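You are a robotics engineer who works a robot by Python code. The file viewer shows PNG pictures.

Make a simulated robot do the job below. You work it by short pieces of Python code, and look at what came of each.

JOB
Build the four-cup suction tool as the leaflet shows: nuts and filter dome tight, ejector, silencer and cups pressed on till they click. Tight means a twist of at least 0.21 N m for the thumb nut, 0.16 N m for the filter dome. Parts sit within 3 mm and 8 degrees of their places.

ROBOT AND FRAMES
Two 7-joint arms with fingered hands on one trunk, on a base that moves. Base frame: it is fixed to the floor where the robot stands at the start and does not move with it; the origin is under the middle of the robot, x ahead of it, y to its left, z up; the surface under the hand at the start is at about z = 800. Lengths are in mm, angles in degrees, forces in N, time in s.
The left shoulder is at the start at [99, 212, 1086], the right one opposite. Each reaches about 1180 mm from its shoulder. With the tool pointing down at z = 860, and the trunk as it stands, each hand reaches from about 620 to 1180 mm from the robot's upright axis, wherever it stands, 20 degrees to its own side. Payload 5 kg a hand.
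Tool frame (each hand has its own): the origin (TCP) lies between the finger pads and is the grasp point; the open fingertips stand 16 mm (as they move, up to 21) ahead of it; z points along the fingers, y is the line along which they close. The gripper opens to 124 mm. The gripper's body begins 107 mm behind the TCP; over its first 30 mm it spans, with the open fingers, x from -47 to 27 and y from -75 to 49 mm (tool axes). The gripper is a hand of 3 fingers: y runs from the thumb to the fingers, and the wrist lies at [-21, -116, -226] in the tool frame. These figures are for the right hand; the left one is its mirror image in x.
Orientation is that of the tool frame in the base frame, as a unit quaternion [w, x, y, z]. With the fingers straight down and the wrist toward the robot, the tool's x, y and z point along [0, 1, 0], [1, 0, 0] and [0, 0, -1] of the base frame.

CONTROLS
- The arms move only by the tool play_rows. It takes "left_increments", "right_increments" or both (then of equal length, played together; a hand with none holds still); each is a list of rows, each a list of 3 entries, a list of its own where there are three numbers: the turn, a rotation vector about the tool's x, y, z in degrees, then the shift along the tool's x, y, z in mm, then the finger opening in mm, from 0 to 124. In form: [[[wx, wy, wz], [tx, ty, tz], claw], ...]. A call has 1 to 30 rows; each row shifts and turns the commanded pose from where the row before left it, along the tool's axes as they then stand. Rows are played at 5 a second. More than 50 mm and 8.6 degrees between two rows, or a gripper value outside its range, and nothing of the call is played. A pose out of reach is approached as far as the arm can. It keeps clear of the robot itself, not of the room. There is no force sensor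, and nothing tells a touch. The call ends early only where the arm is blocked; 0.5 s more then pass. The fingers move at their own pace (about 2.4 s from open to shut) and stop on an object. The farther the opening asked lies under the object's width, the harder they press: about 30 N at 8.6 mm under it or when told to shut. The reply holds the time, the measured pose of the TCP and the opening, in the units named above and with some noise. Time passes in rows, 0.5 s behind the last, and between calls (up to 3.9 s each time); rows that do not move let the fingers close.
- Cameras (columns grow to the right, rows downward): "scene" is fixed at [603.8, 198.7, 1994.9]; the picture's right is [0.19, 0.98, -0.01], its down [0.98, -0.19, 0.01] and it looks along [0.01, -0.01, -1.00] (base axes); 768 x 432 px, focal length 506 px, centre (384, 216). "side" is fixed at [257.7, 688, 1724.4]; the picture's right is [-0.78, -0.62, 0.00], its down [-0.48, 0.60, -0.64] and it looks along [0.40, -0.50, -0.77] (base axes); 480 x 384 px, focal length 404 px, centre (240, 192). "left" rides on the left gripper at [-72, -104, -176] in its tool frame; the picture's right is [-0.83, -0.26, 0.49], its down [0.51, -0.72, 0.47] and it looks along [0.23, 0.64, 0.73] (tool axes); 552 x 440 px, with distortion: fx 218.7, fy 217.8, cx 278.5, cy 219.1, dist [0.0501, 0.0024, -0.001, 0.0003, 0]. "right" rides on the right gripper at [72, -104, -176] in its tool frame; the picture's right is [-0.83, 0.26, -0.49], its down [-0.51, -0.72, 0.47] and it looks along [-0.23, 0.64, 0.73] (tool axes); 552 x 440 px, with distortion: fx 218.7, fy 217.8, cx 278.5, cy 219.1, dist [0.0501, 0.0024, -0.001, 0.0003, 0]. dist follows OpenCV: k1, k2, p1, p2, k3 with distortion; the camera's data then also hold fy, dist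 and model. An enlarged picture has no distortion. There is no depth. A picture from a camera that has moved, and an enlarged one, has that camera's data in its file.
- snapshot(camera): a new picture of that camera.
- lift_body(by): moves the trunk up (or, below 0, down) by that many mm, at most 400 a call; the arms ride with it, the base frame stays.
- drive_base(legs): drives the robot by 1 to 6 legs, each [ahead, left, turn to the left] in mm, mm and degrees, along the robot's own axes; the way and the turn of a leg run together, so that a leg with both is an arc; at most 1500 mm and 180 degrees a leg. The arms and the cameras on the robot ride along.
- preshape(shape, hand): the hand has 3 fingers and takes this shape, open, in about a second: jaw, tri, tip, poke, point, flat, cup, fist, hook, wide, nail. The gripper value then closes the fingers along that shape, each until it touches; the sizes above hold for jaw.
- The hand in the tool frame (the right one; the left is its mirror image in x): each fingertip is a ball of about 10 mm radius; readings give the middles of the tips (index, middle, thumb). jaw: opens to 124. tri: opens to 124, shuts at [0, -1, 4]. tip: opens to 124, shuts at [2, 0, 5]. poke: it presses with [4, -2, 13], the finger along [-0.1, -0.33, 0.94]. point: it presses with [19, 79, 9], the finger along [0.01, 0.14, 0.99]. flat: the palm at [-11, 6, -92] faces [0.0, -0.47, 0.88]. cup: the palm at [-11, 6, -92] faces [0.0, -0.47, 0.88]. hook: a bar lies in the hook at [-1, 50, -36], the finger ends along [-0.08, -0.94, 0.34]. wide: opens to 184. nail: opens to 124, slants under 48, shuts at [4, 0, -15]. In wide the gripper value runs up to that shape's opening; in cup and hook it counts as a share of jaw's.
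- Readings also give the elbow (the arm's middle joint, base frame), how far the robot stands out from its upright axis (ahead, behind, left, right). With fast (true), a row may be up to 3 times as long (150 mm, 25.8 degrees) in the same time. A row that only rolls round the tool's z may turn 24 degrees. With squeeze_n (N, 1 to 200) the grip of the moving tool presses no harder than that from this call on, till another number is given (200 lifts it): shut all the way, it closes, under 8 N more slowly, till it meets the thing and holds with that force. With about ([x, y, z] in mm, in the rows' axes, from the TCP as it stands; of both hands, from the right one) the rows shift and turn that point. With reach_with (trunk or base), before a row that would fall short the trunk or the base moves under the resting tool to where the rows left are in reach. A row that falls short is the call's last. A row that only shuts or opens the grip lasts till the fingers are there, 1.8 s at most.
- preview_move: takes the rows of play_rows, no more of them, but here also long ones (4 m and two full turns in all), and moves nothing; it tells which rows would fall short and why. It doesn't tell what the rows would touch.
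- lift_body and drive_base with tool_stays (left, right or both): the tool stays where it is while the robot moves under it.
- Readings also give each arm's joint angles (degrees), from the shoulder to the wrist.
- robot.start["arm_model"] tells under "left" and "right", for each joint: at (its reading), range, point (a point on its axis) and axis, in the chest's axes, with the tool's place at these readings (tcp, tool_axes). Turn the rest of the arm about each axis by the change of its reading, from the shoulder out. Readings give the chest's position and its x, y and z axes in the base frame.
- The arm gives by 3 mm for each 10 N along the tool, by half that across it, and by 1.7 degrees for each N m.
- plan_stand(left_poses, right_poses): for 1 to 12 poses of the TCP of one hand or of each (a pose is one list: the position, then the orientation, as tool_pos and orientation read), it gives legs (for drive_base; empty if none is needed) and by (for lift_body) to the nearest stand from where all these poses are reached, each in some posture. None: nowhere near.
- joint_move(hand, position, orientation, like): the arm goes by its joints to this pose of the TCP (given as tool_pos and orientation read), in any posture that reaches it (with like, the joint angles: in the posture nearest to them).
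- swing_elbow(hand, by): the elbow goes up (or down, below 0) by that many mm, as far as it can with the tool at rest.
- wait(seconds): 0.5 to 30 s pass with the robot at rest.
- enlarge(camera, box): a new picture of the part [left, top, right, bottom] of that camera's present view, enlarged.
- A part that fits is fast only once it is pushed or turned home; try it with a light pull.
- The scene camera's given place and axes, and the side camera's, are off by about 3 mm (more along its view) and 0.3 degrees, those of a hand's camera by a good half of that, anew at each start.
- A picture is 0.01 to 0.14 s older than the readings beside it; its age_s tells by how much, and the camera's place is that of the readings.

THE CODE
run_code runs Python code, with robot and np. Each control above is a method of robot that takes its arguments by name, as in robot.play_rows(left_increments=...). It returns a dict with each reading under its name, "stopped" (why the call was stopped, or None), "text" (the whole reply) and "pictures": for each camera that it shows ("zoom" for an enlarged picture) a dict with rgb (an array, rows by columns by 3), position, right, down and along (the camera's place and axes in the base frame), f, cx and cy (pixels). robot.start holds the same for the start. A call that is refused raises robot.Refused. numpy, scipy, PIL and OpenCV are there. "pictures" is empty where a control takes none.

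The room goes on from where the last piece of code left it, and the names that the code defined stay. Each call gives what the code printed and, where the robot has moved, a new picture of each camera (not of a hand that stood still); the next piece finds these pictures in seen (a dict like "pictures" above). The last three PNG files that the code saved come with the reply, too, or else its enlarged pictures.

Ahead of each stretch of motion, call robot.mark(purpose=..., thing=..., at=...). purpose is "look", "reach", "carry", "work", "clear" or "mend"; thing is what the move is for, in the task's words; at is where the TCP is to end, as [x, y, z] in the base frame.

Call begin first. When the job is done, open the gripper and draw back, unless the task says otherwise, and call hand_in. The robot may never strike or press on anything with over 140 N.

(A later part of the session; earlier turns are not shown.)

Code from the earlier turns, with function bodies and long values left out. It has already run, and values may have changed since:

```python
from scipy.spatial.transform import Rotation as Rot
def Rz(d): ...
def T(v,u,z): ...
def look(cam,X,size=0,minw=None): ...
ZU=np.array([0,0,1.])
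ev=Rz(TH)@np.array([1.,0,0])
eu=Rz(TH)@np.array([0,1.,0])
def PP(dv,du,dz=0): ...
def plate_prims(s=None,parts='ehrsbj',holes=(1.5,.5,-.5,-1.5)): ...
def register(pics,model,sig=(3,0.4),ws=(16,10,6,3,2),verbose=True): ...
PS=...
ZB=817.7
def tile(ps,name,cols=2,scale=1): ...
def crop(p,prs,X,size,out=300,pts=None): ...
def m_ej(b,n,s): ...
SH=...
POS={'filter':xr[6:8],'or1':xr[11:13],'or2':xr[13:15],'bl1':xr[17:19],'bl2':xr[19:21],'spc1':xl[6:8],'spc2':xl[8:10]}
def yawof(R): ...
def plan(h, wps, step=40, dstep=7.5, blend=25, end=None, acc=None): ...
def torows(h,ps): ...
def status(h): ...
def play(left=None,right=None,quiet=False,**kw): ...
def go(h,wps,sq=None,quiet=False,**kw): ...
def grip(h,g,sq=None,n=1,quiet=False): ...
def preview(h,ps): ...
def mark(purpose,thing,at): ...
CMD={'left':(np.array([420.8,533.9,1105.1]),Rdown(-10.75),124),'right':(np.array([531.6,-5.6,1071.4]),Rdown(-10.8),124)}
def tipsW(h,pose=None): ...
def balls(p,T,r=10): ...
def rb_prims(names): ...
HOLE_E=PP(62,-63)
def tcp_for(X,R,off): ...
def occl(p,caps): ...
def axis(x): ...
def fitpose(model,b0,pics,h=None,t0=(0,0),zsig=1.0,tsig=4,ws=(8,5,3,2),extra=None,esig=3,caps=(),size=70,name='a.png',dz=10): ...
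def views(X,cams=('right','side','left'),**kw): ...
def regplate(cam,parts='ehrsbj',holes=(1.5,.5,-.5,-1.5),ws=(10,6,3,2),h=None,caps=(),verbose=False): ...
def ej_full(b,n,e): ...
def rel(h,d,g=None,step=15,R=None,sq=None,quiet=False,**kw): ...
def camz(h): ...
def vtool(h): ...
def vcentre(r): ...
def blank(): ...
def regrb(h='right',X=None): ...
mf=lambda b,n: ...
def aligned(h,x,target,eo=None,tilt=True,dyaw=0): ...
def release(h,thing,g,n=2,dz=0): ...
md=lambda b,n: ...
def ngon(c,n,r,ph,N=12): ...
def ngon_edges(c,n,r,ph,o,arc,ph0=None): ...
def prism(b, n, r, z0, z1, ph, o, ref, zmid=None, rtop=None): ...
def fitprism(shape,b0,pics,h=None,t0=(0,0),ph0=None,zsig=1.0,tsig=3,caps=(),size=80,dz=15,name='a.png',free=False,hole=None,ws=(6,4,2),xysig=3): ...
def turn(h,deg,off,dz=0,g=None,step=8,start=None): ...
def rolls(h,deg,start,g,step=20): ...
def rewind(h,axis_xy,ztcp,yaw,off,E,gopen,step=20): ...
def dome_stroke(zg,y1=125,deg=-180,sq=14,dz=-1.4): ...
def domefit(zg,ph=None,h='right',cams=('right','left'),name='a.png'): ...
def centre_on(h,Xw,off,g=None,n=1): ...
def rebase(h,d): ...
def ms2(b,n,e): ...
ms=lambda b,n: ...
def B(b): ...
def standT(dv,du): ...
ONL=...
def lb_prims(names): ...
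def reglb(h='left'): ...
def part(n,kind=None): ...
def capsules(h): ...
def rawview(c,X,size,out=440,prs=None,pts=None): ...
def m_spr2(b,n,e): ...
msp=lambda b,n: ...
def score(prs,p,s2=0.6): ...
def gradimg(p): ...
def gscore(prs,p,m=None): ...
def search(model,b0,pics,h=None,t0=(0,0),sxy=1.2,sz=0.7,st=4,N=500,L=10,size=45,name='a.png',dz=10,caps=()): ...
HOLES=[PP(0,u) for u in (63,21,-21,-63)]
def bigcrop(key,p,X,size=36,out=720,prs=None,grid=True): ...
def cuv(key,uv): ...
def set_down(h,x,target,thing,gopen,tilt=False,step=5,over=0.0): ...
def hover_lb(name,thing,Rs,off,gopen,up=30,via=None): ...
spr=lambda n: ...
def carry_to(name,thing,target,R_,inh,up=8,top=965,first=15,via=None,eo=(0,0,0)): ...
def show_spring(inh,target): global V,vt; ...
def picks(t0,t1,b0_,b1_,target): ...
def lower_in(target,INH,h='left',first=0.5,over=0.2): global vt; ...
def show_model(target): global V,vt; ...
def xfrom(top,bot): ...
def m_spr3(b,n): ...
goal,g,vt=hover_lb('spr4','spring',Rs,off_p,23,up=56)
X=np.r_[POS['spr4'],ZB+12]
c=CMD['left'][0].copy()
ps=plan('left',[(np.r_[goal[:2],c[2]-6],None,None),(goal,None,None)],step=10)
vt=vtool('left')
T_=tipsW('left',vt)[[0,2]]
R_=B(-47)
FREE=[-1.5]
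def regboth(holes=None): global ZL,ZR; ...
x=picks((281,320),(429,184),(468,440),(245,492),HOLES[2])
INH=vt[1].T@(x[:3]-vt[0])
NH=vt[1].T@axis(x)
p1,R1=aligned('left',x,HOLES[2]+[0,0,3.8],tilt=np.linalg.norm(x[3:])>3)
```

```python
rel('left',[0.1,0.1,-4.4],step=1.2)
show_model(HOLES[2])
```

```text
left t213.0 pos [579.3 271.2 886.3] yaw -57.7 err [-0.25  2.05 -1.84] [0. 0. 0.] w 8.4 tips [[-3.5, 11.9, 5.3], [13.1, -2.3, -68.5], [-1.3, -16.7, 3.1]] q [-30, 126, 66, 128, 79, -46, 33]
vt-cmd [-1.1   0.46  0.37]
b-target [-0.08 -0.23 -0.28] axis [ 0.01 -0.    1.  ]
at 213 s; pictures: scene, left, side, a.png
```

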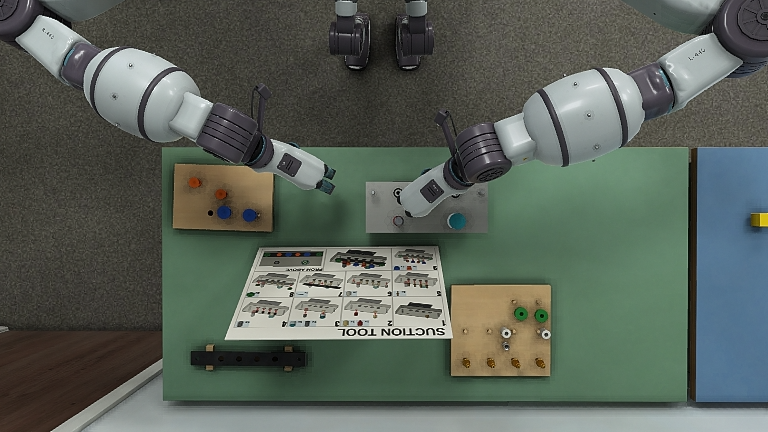

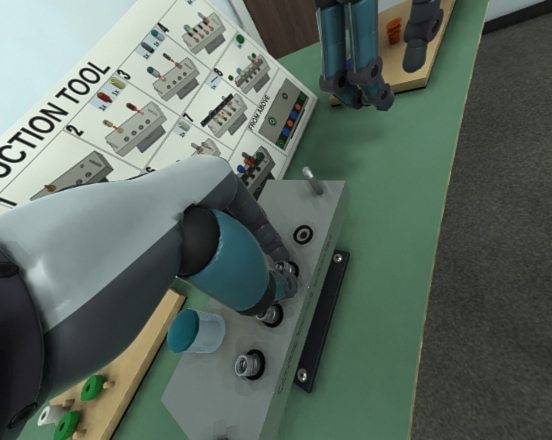

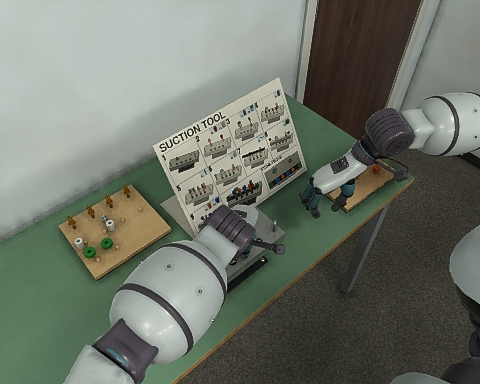

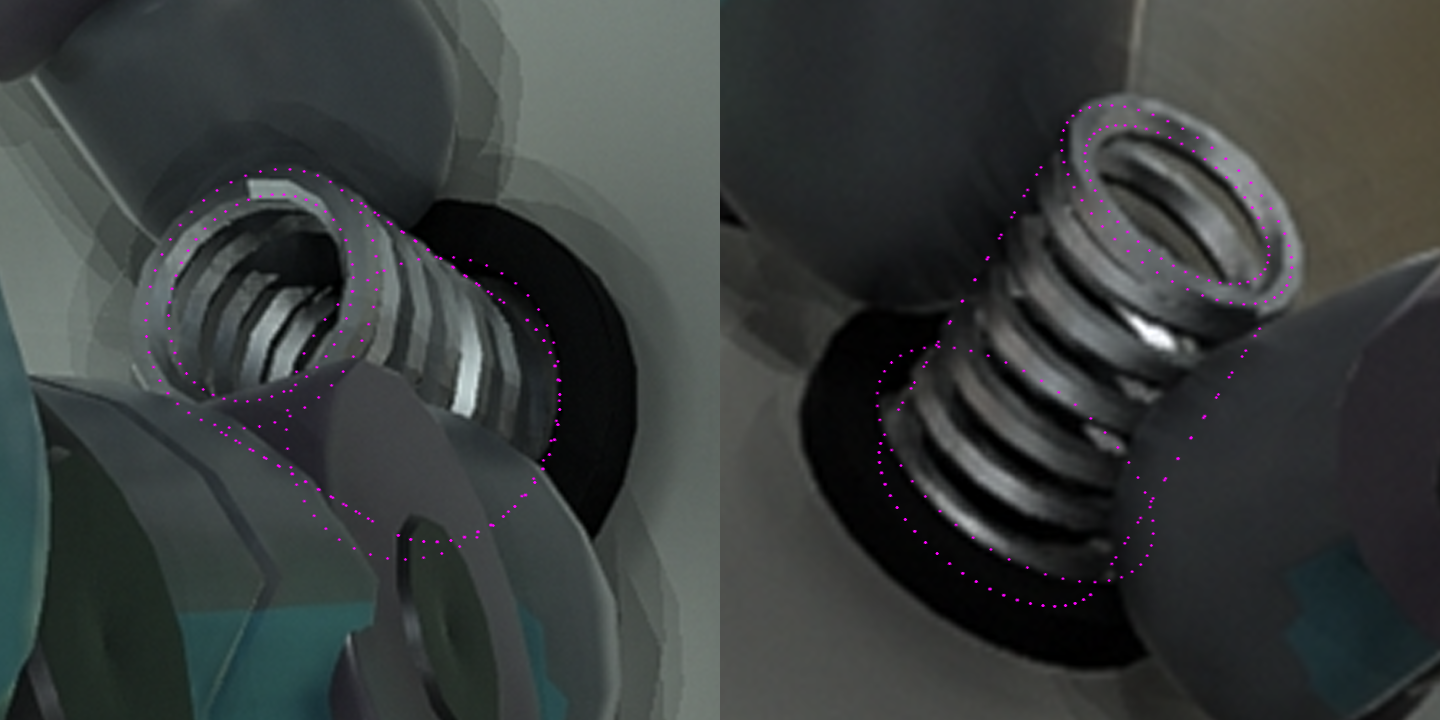

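```python
release('left','spring',25); vt=regboth(); rebase('left',vt[0]-CMD['left'][0])
im3=rawview('right',HOLES[2]+[0,0,10],40,500,m_spr3(HOLES[2],ZU))
Rs=Rot.from_rotvec(np.radians(-12)*eu).as_matrix()@B(-90); off_p=np.array([-2.2,-0.3,4.5])-Rs.T@(14.6*ZU); print(off_p)
goal,g,vt=hover_lb('spr3','spring',Rs,off_p,23,up=56)
X=np.r_[POS['spr3'],ZB+12]
tile([rawview('left',X,110,500,spr('spr3')+lb_prims(ONL)),rawview('scene',X,110,500,spr('spr3')),im3],'a.png',cols=3)
```

```text
vt-cmd [-1.01  0.34 -0.11]
[-5.24 -0.3  18.78]
left t218.5 pos [962.1 407.2 891.7] yaw -100.6 err [ 3.03 -0.06 -1.46] [0.32 0.2  0.11] w 22.5 tips [[-2.1, 20.6, 4.6], [13.5, -4.8, -56.2], [0.0, -22.3, 4.4]] q [-49, 145, 84, 46, 130, -74, -88]
  fit: left n447 med0.39 left n843 med0.27
 adj [ 0.3  -1.58  2.24  0.11  0.1  -0.06]
vt-cmd [ 1.32 -0.75 -1.06] rot [0.02 0.1  0.23]
at 219 s; pictures: scene, left, side, a.png
```

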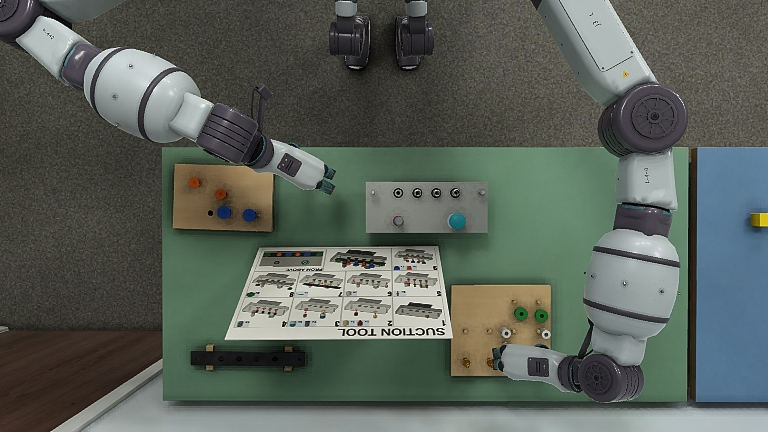

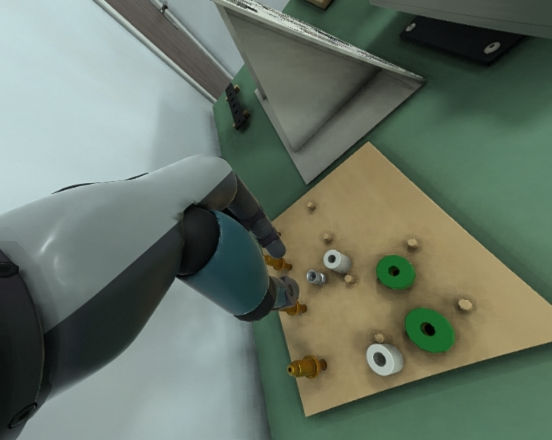

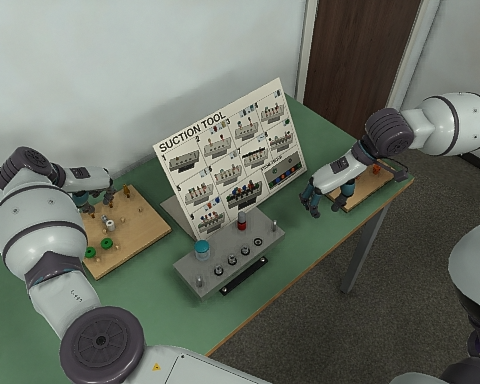

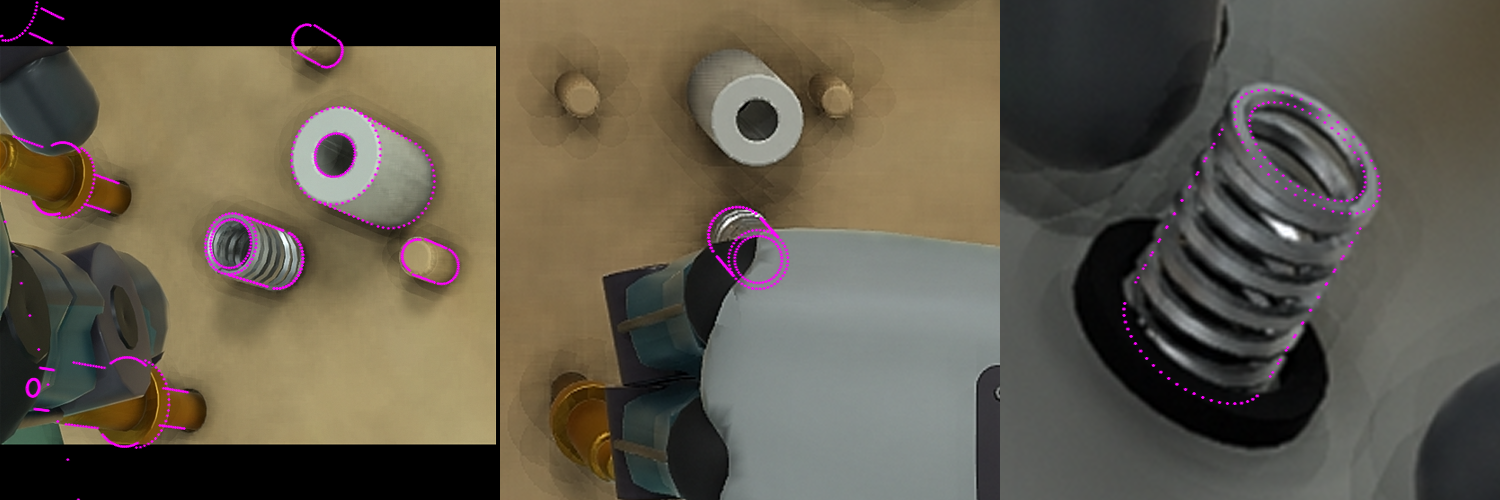

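```python
BARP=[look('left',T(900,-20,825),330),look('scene',T(900,-20,825),300)]
c=CMD['left'][0].copy(); ps=plan('left',[(np.r_[goal[:2],c[2]-6],None,None),(goal,None,None)],step=10); play(left=ps)
g=reglb(); vt=vtool('left'); print('vtool-goal',vt[0]-goal, vt[1].T@(np.r_[POS['spr3'],ZB]-vt[0]))
T_=tipsW('left',vt)[[0,2]]
tile([rawview('left',X,90,500,spr('spr3')+lb_prims(ONL),T_),rawview('side',X,110,500,spr('spr3'),T_),BARP[0]],'a.png',cols=3)
```

```text
left t220.2 pos [959.1 409.1 836.8] yaw -100.6 err [ 0.03  1.84 -0.36] [0.2 0.1 0.1] w 22.5 tips [[-2.1, 20.6, 4.6], [13.5, -4.8, -56.2], [0.0, -22.3, 4.4]] q [-53, 144, 84, 48, 130, -70, -90]
  fit: left n235 med0.47 left n636 med0.30
 adj [ 0.18 -1.99  0.91  0.12  0.13  0.02]
vtool-goal [-1.66  0.71 -0.16] [-3.46  0.12 18.99]
at 220 s; pictures: scene, left, side, a.png
```

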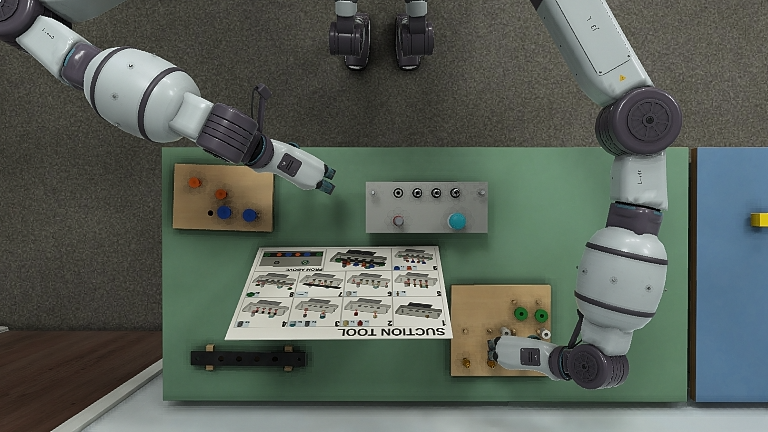

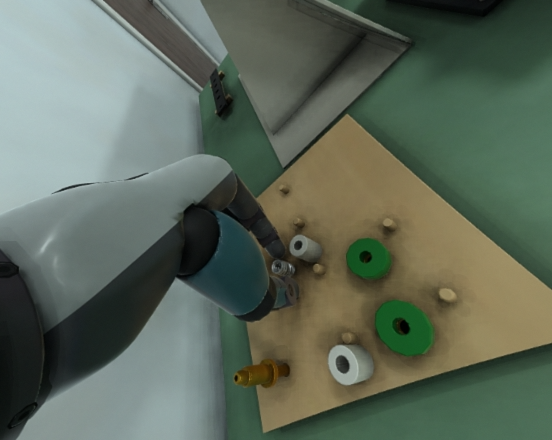

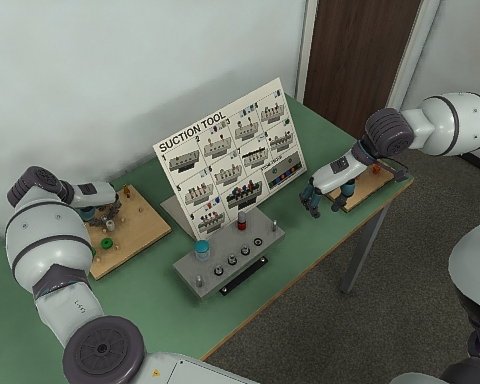

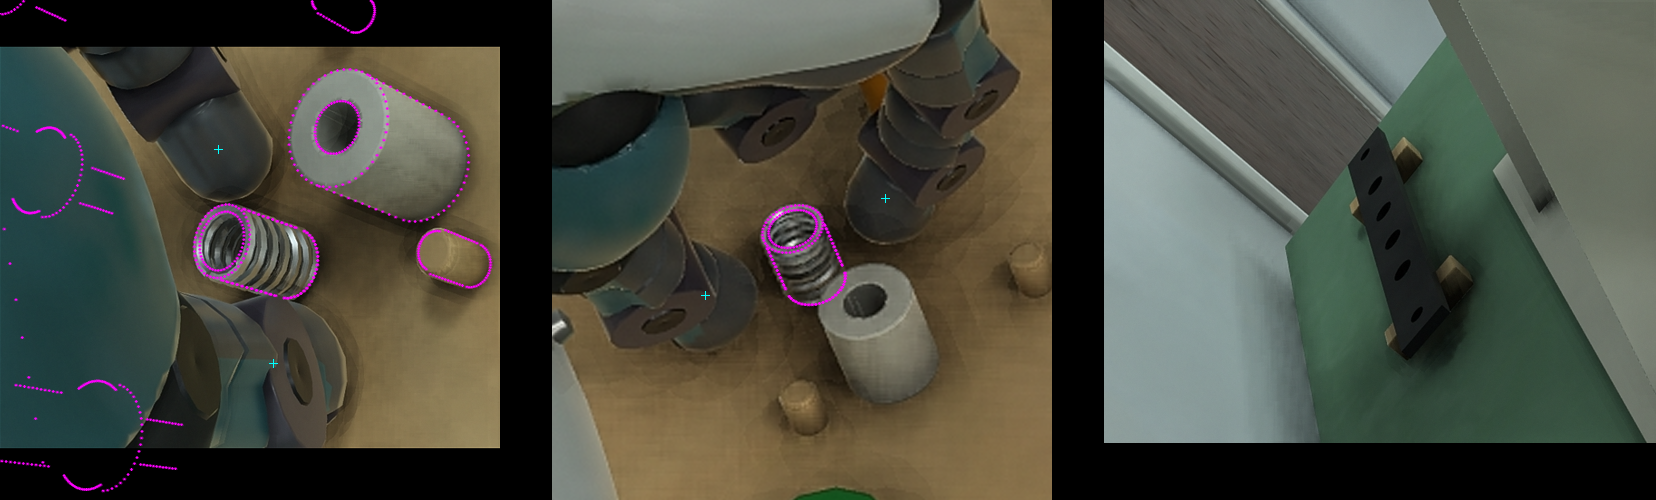

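```python
rel('left',[1.4,-0.6,0],step=2,quiet=True)
grip('left',0,sq=5)
g=reglb(); vt=vtool('left'); rebase('left',vt[0]-CMD['left'][0]); INH=vt[1].T@(np.r_[POS['spr3'],ZB]-vt[0])+[0,-1,0]; print(INH)
imp=rawview('side',X,50,500,spr('spr3'))
R_=Rz(42)@Rs; FREE=[]
carry_to('spr3','spring',HOLES[3],R_,INH,up=6.5,first=55,top=975)
show_spring(INH,HOLES[3]); tile([imp],'b.png')
```

```text
left t221.8 pos [959.8 406.9 836.1] yaw -100.6 err [-0.67  0.24 -1.06] [0.2 0.1 0.1] w 9.6 tips [[-2.7, 13.8, 5.0], [13.0, -4.7, -59.7], [1.0, -15.1, 3.3]] q [-53, 145, 84, 47, 130, -71, -90]
  fit: left n210 med0.43 left n627 med0.30
 adj [ 0.09  0.25  0.25  0.01  0.1  -0.02]
[-5.49 -2.14 18.7 ]
left t227.2 pos [572.3 227.6 895.6] yaw -58.9 err [ 2.62  0.07 -0.33] [ 0.2   0.14 -0.24] w 8.2 tips [[-2.7, 13.8, 5.0], [13.4, -5.2, -66.2], [-1.3, -16.1, 3.9]] q [-28, 135, 66, 131, 65, -52, 45]
vt-cmd [ 0.55 -0.59 -0.13]
b-target [ 0.55 -0.56  6.37]
at 227 s; pictures: scene, left, side, a.png, b.png
```

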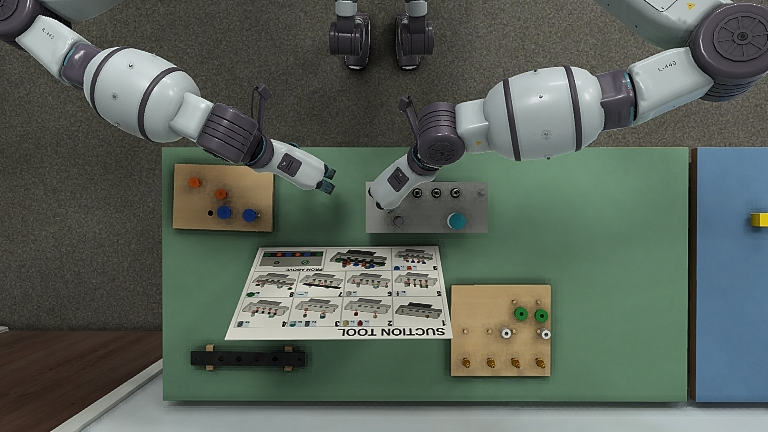

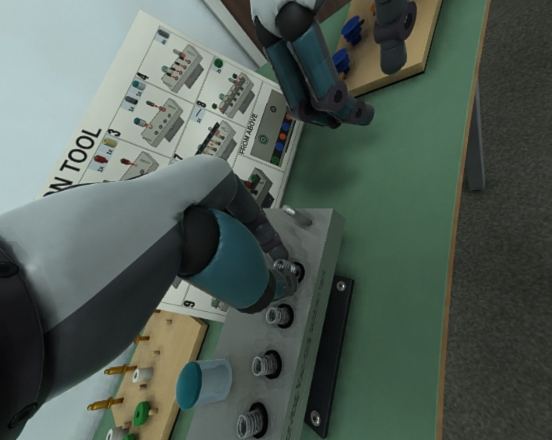

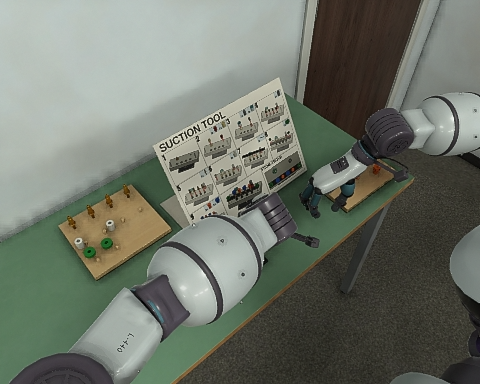

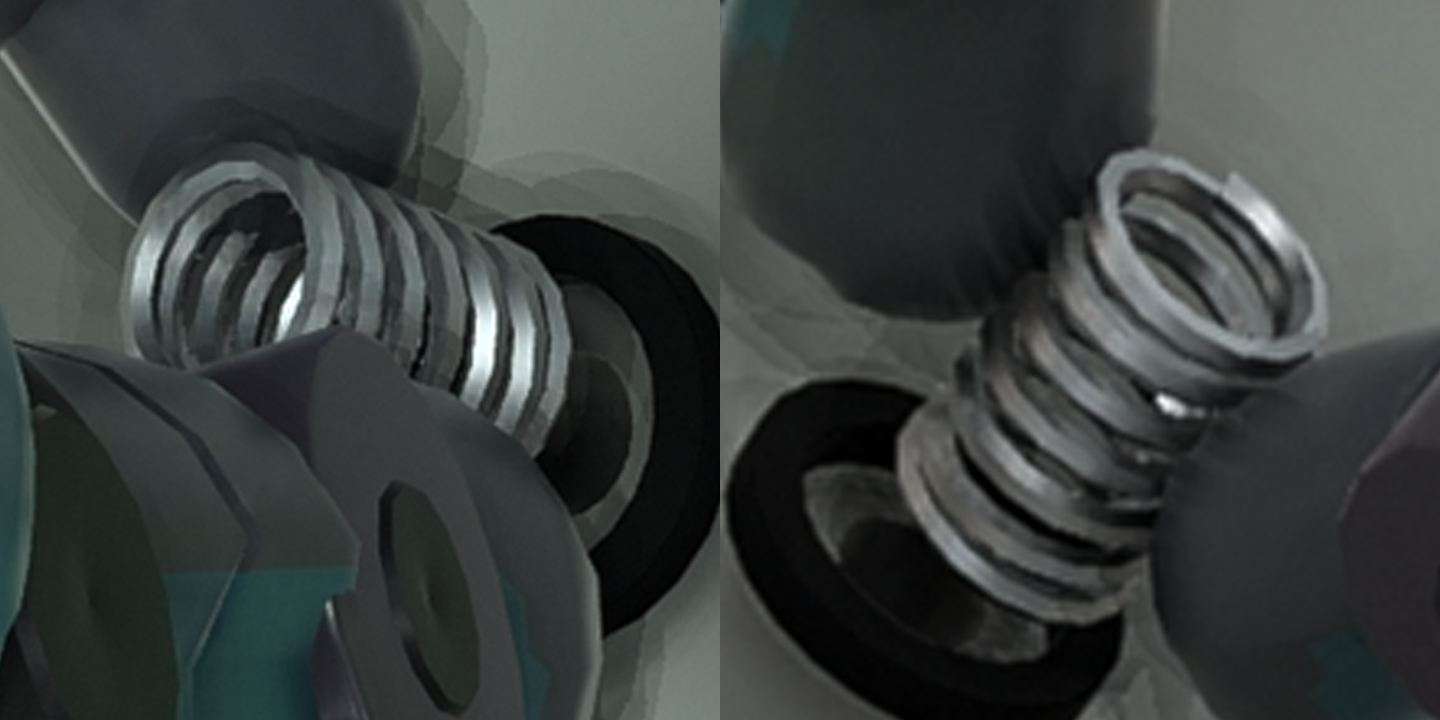

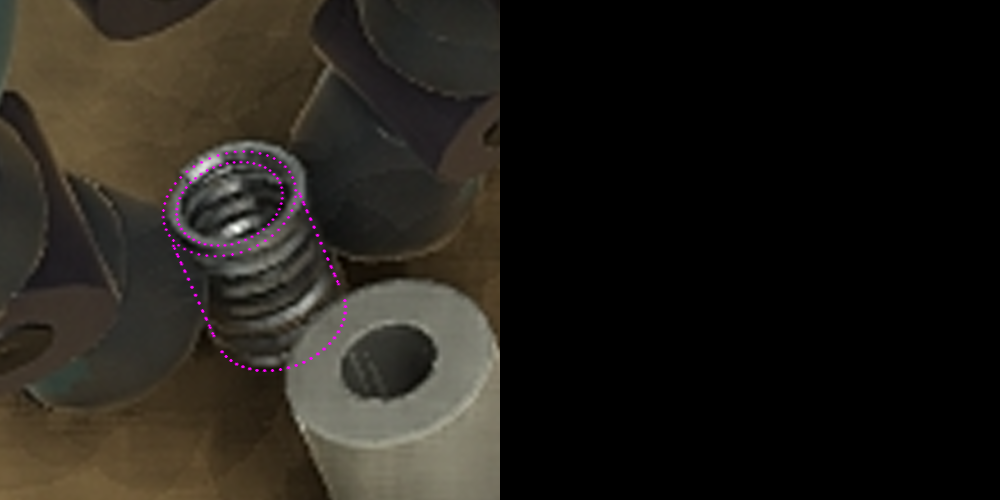

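```python
x=picks((228,278),(492,255),(472,362),(292,515),HOLES[3]); INH=vt[1].T@(x[:3]-vt[0]); NH=vt[1].T@axis(x); print(INH,NH)
p1,R1=aligned('left',x,HOLES[3]+[0,0,3.8],tilt=np.linalg.norm(x[3:])>3); print(R1[:,2])
go('left',[(p1,R1,None)],step=2,dstep=2.5)
show_model(HOLES[3])
```

```text
foot-target [ 0.76 -2.27  6.47] tilt [1.23 3.04] len 18.4 [0.13 0.13] [0.09 0.09]
[-6.15 -0.57 18.45] [ 0.24  0.04 -0.97]
[ 0.23  0.09 -0.97]
left t228.1 pos [568.6 231.4 893.4] yaw -58.7 err [0.71 1.19 0.07] [ 0.16 -0.05  0.01] w 8.2 tips [[-2.7, 13.8, 5.0], [13.4, -5.2, -66.2], [-1.3, -16.1, 3.9]] q [-28, 134, 66, 134, 59, -53, 49]
vt-cmd [0.17 0.76 0.6 ]
b-target [-0.3   1.33  4.53] axis [-0.  0.  1.]
at 228 s; pictures: scene, left, side, a.png
```

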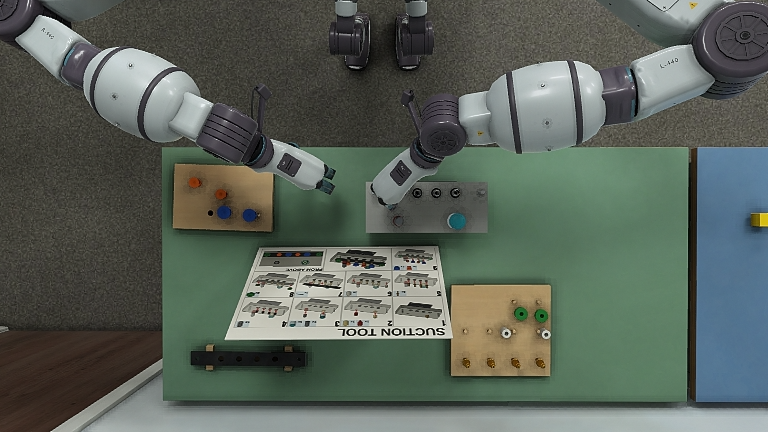

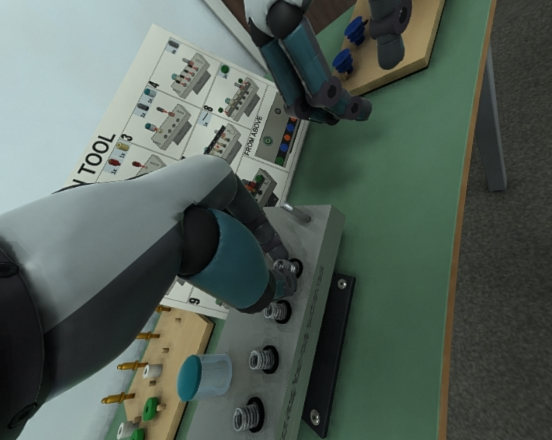

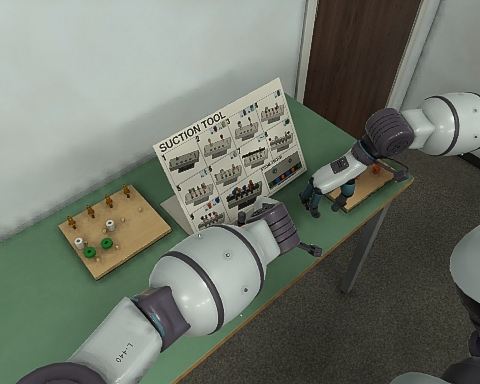

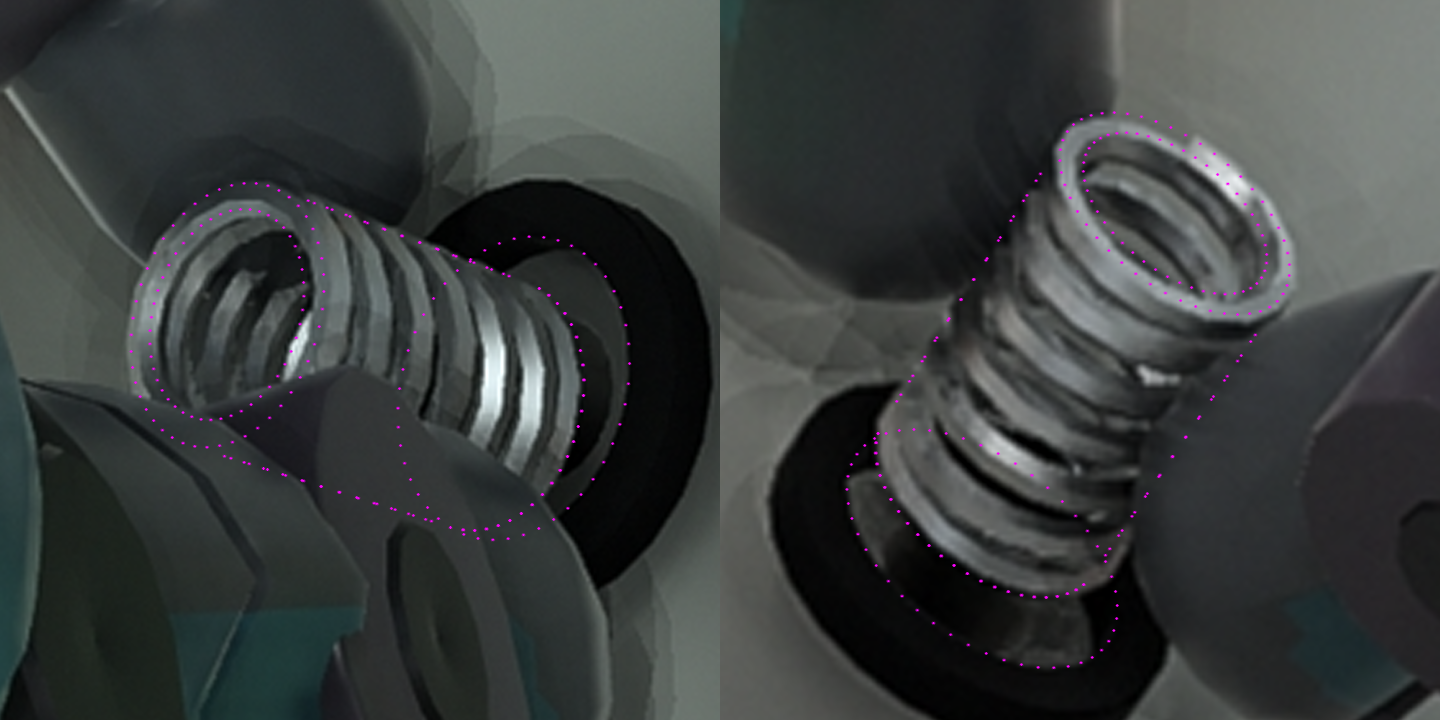

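```python
rel('left',[0.25,-1.1,-1.0],step=1.2,quiet=True); vt=regboth(); e=vt[0]+vt[1]@INH-HOLES[3]; print(e)
if np.linalg.norm(e[:2])<0.8:
    c=CMD['left'][0].copy(); go('left',[(c-[0.6*e[0],0.6*e[1],0.4],None,None,1),(c-[0.6*e[0],0.6*e[1],e[2]+0.3],None,None,1.2)],blend=.1)
show_model(HOLES[3])
```

```text
vt-cmd [ 0.59  0.86 -0.26]
[0.41 0.35 2.66]
left t229.8 pos [569.1 229.9 889.4] yaw -58.7 err [1.2  1.   0.03] [ 0.16 -0.05  0.01] w 8.4 tips [[-2.7, 13.8, 5.0], [12.6, -4.1, -65.8], [-0.5, -16.2, 3.5]] q [-28, 134, 65, 134, 58, -53, 50]
vt-cmd [-0.07  0.18  1.58]
b-target [-0.51 -0.54  1.55] axis [-0. -0.  1.]
at 230 s; pictures: scene, left, side, a.png
```

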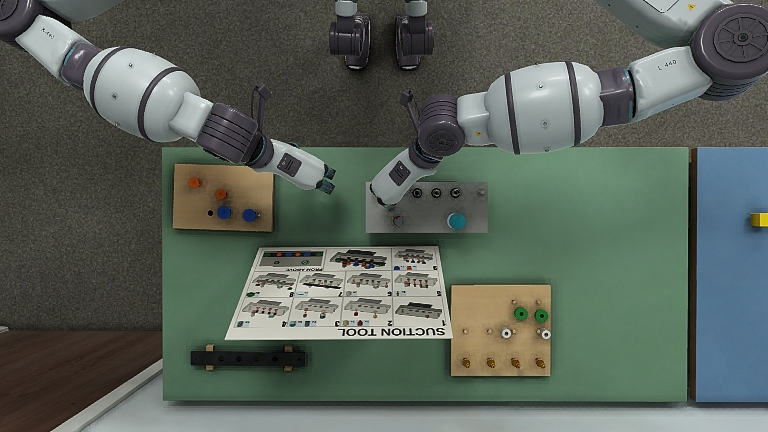

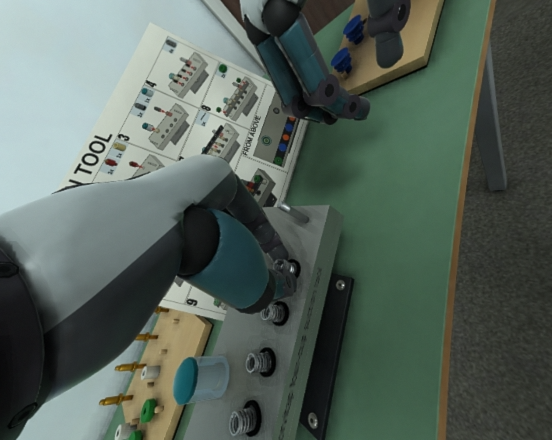

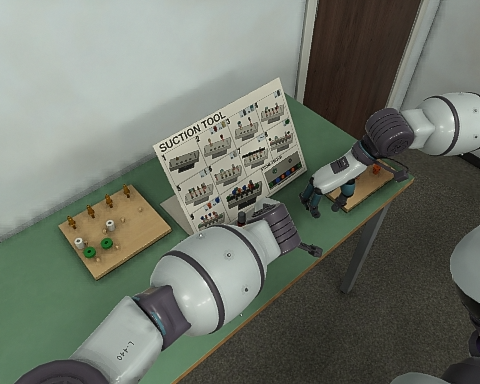

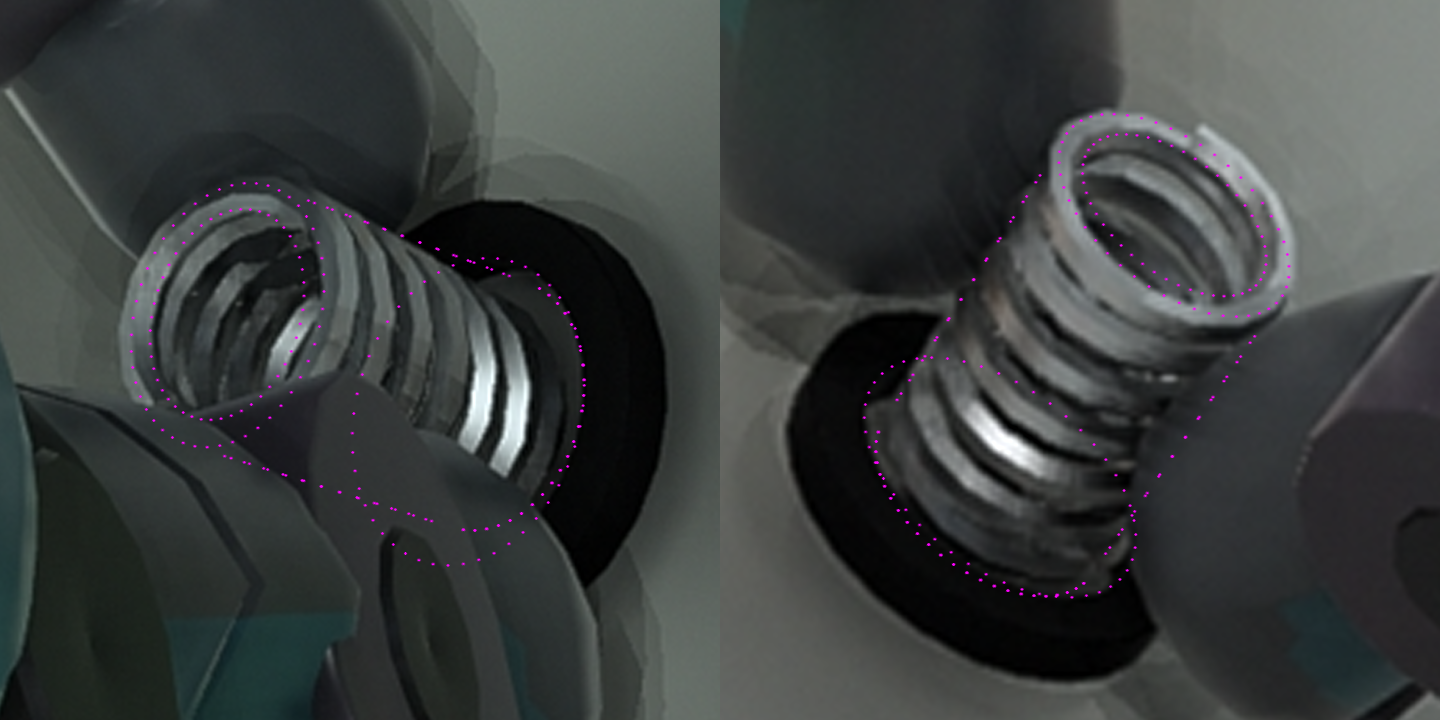

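```python
x=picks((230,320),(456,220),(455,412),(300,487),HOLES[3]); INH=vt[1].T@(x[:3]-vt[0]); NH=vt[1].T@axis(x); print(INH,NH)
AIM=HOLES[3]-0.6*(ev*np.cos(np.radians(55))+eu*np.sin(np.radians(55)))
p1,R1=aligned('left',x,AIM+[0,0,2.8],eo=np.array([0.3,0.5,0.3])); print(R1[:,2],p1-CMD['left'][0]); c=CMD['left'][0].copy()
go('left',[(c+[0,0,2],None,None,1.5),(p1,R1,None,2)],step=2,dstep=2.5,blend=.5)
show_model(HOLES[3])
```

```text
foot-target [ 1.47 -0.01  1.46] tilt [ 1.08 -5.12] len 18.7 [0.11 0.11] [0.1 0.1]
[-4.27  0.   19.04] [ 0.16  0.02 -0.99]
[ 0.14  0.07 -0.99] [-0.27 -0.06  1.3 ]
left t231.0 pos [569.5 230.  889.7] yaw -58.8 err [ 1.87  1.16 -0.96] [ 0.07 -0.12 -0.17] w 7.5 tips [[-2.5, 14.0, 5.4], [11.3, -4.3, -64.3], [-0.5, -16.2, 3.5]] q [-29, 133, 66, 131, 65, -50, 45]
vt-cmd [0.84 0.29 0.37]
b-target [ 0.39 -0.4   1.56] axis [-0.  0.  1.]
at 231 s; pictures: scene, left, side, a.png
```

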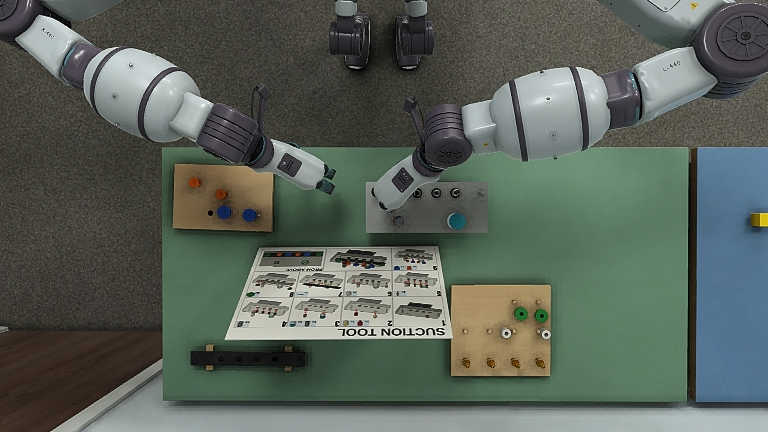

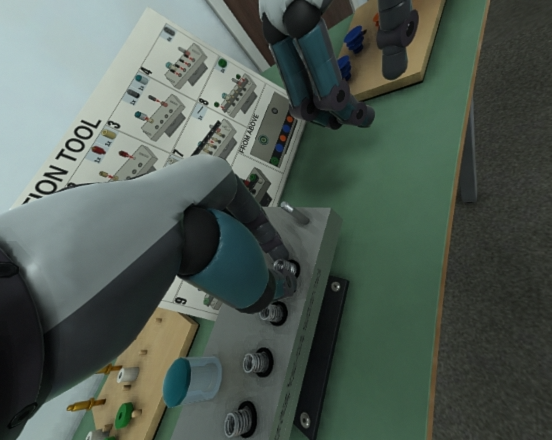

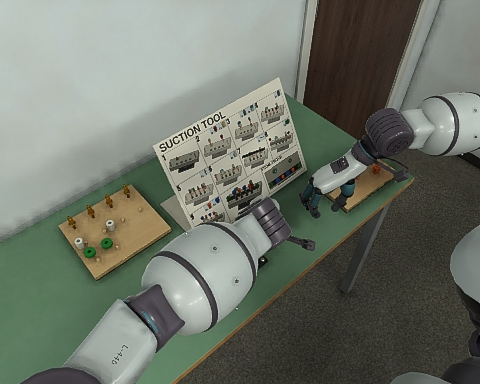

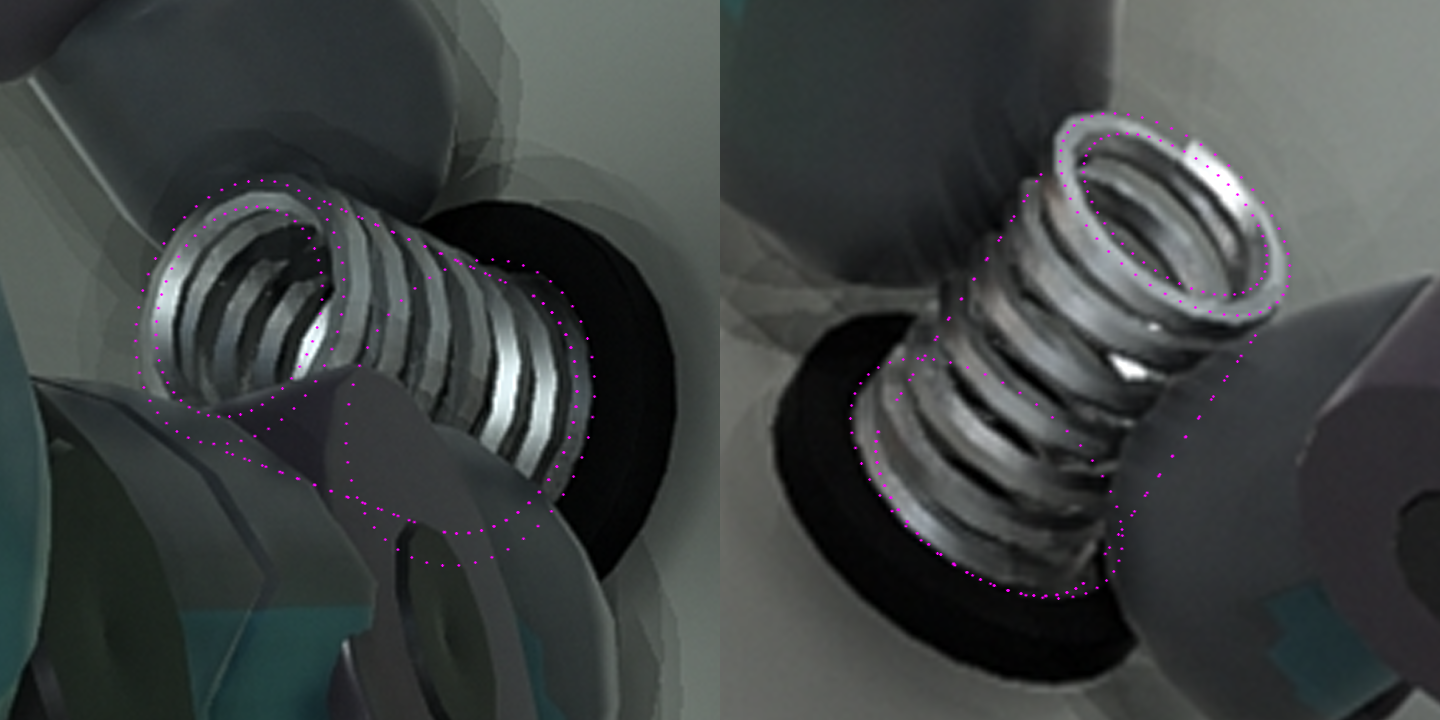

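```python
rel('left',[0.2,0.1,-2.0],step=1.0)
show_model(HOLES[3])
```

```text
left t231.7 pos [569.9 229.8 889. ] yaw -58.8 err [2.07 0.86 0.34] [ 0.07 -0.12 -0.17] w 7.6 tips [[-2.5, 14.0, 5.4], [11.3, -4.3, -64.3], [-0.5, -16.2, 3.5]] q [-29, 133, 66, 131, 65, -50, 46]
vt-cmd [0.83 0.01 0.48]
b-target [ 0.58 -0.59 -0.33] axis [-0.  0.  1.]
at 232 s; pictures: scene, side, a.png
```

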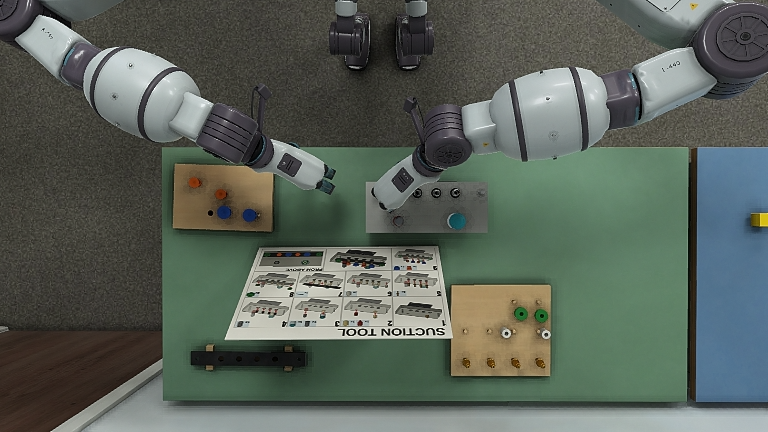

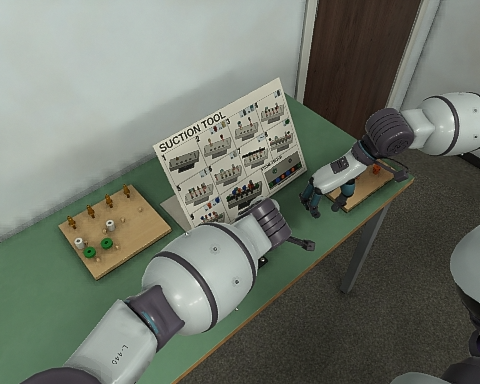

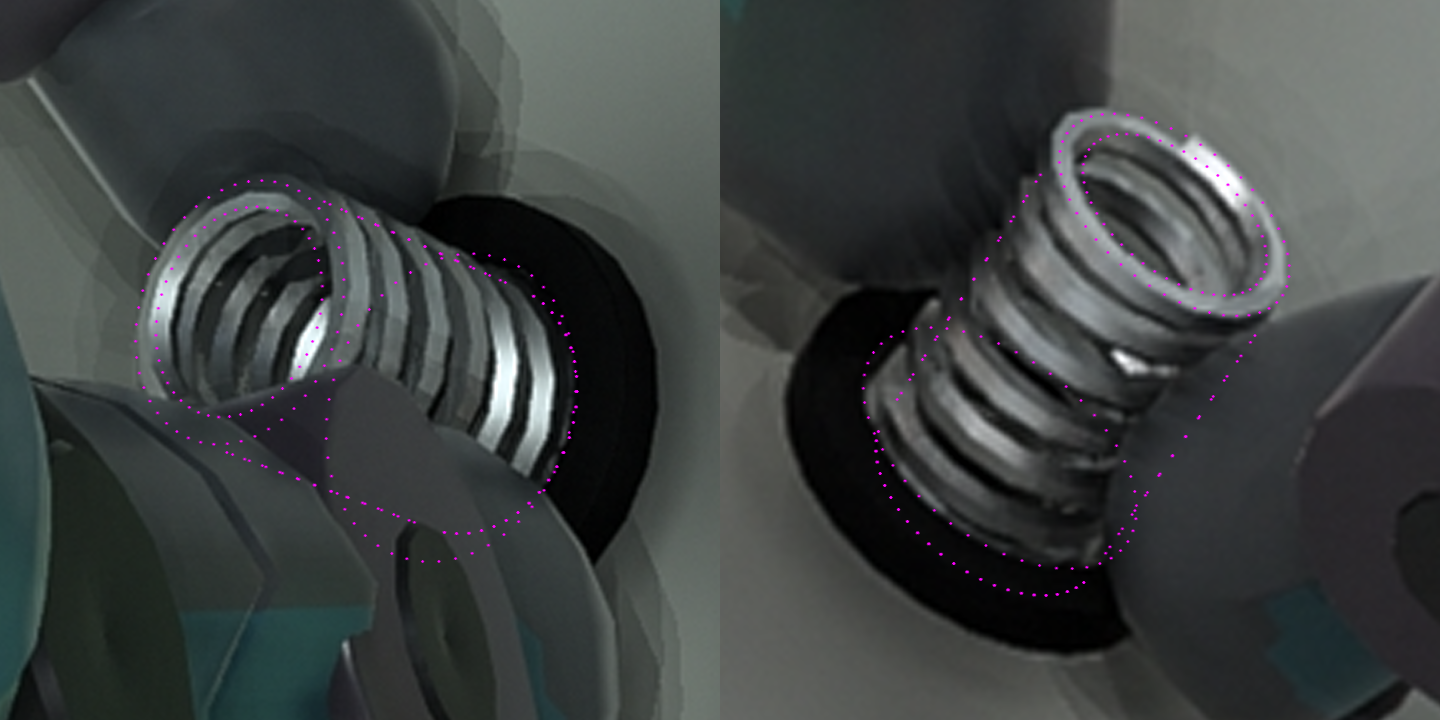

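```python
release('left','spring',25); vt=regboth(); rebase('left',vt[0]-CMD['left'][0])
im4=rawview('right',HOLES[3]+[0,0,10],40,450,m_spr3(HOLES[3],ZU)); tile([im4],'b.png',cols=1)
Rs=B(-33); off_p=np.array([-2.4,-0.3,41.5])
goal,g,vt=hover_lb('stem4','stem',Rs,off_p,23,up=34)
X=np.r_[POS['stem4'],ZB+35]
ZS=[look('scene',h_+[0,0,10],40) for h_ in HOLES]
def ring_top(p,hole):
    f=lambda b,n:[('c',b+n*19.8,n,6.45,'all'),('c',b+n*19.8,n,5.15,'all')]
    return search(f,hole,[p],sxy=0.7,sz=0.01,st=0.01,N=200,name=None)[:3]
SPT=[ring_top(p,h_) for p,h_ in zip(ZS,HOLES)]; print([s_-h_ for s_,h_ in zip(SPT,HOLES)])
tile([rawview('left',X,90,380,lb_prims(ONL))]+[crop(p,m_spr3(s_,ZU)[:2],h_+[0,0,10],30,380) for p,s_,h_ in zip(ZS,SPT,HOLES)],'a.png',cols=5)
```

```text
vt-cmd [0.83 0.02 0.44]
left t237.3 pos [978.6 311.6 893.3] yaw -43.8 err [1.31 0.02 0.1 ] [ 0.11  0.05 -0.14] w 20.3 tips [[-1.1, 20.3, 5.8], [13.2, -4.3, -56.4], [0.1, -23.0, 4.2]] q [-43, 147, 74, 61, 109, -48, -10]
  fit: left n195 med0.40 left n885 med0.23
 adj [-0.05 -1.06  1.28  0.07  0.04  0.04]
vt-cmd [-0.04  0.61  0.72] rot [ 0.02 -0.18 -0.06]
  scores [np.float64(321.8), np.float64(321.8), np.float64(321.8), np.float64(321.8), np.float64(316.4)]
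  scores [np.float64(325.3), np.float64(325.3), np.float64(325.3), np.float64(325.3), np.float64(325.3)]
  scores [np.float64(337.7), np.float64(337.7), np.float64(337.7), np.float64(337.7), np.float64(337.7)]
  scores [np.float64(318.4), np.float64(318.4), np.float64(318.4), np.float64(318.3), np.float64(318.3)]
[array([-0.64,  0.6 ,  0.  ]), array([ 0.5 ,  0.35, -0.  ]), array([0.17, 0.74, 0.  ]), array([-0.22, -0.13,  0.  ])]
at 237 s; pictures: scene, left, side, b.png, a.png
```

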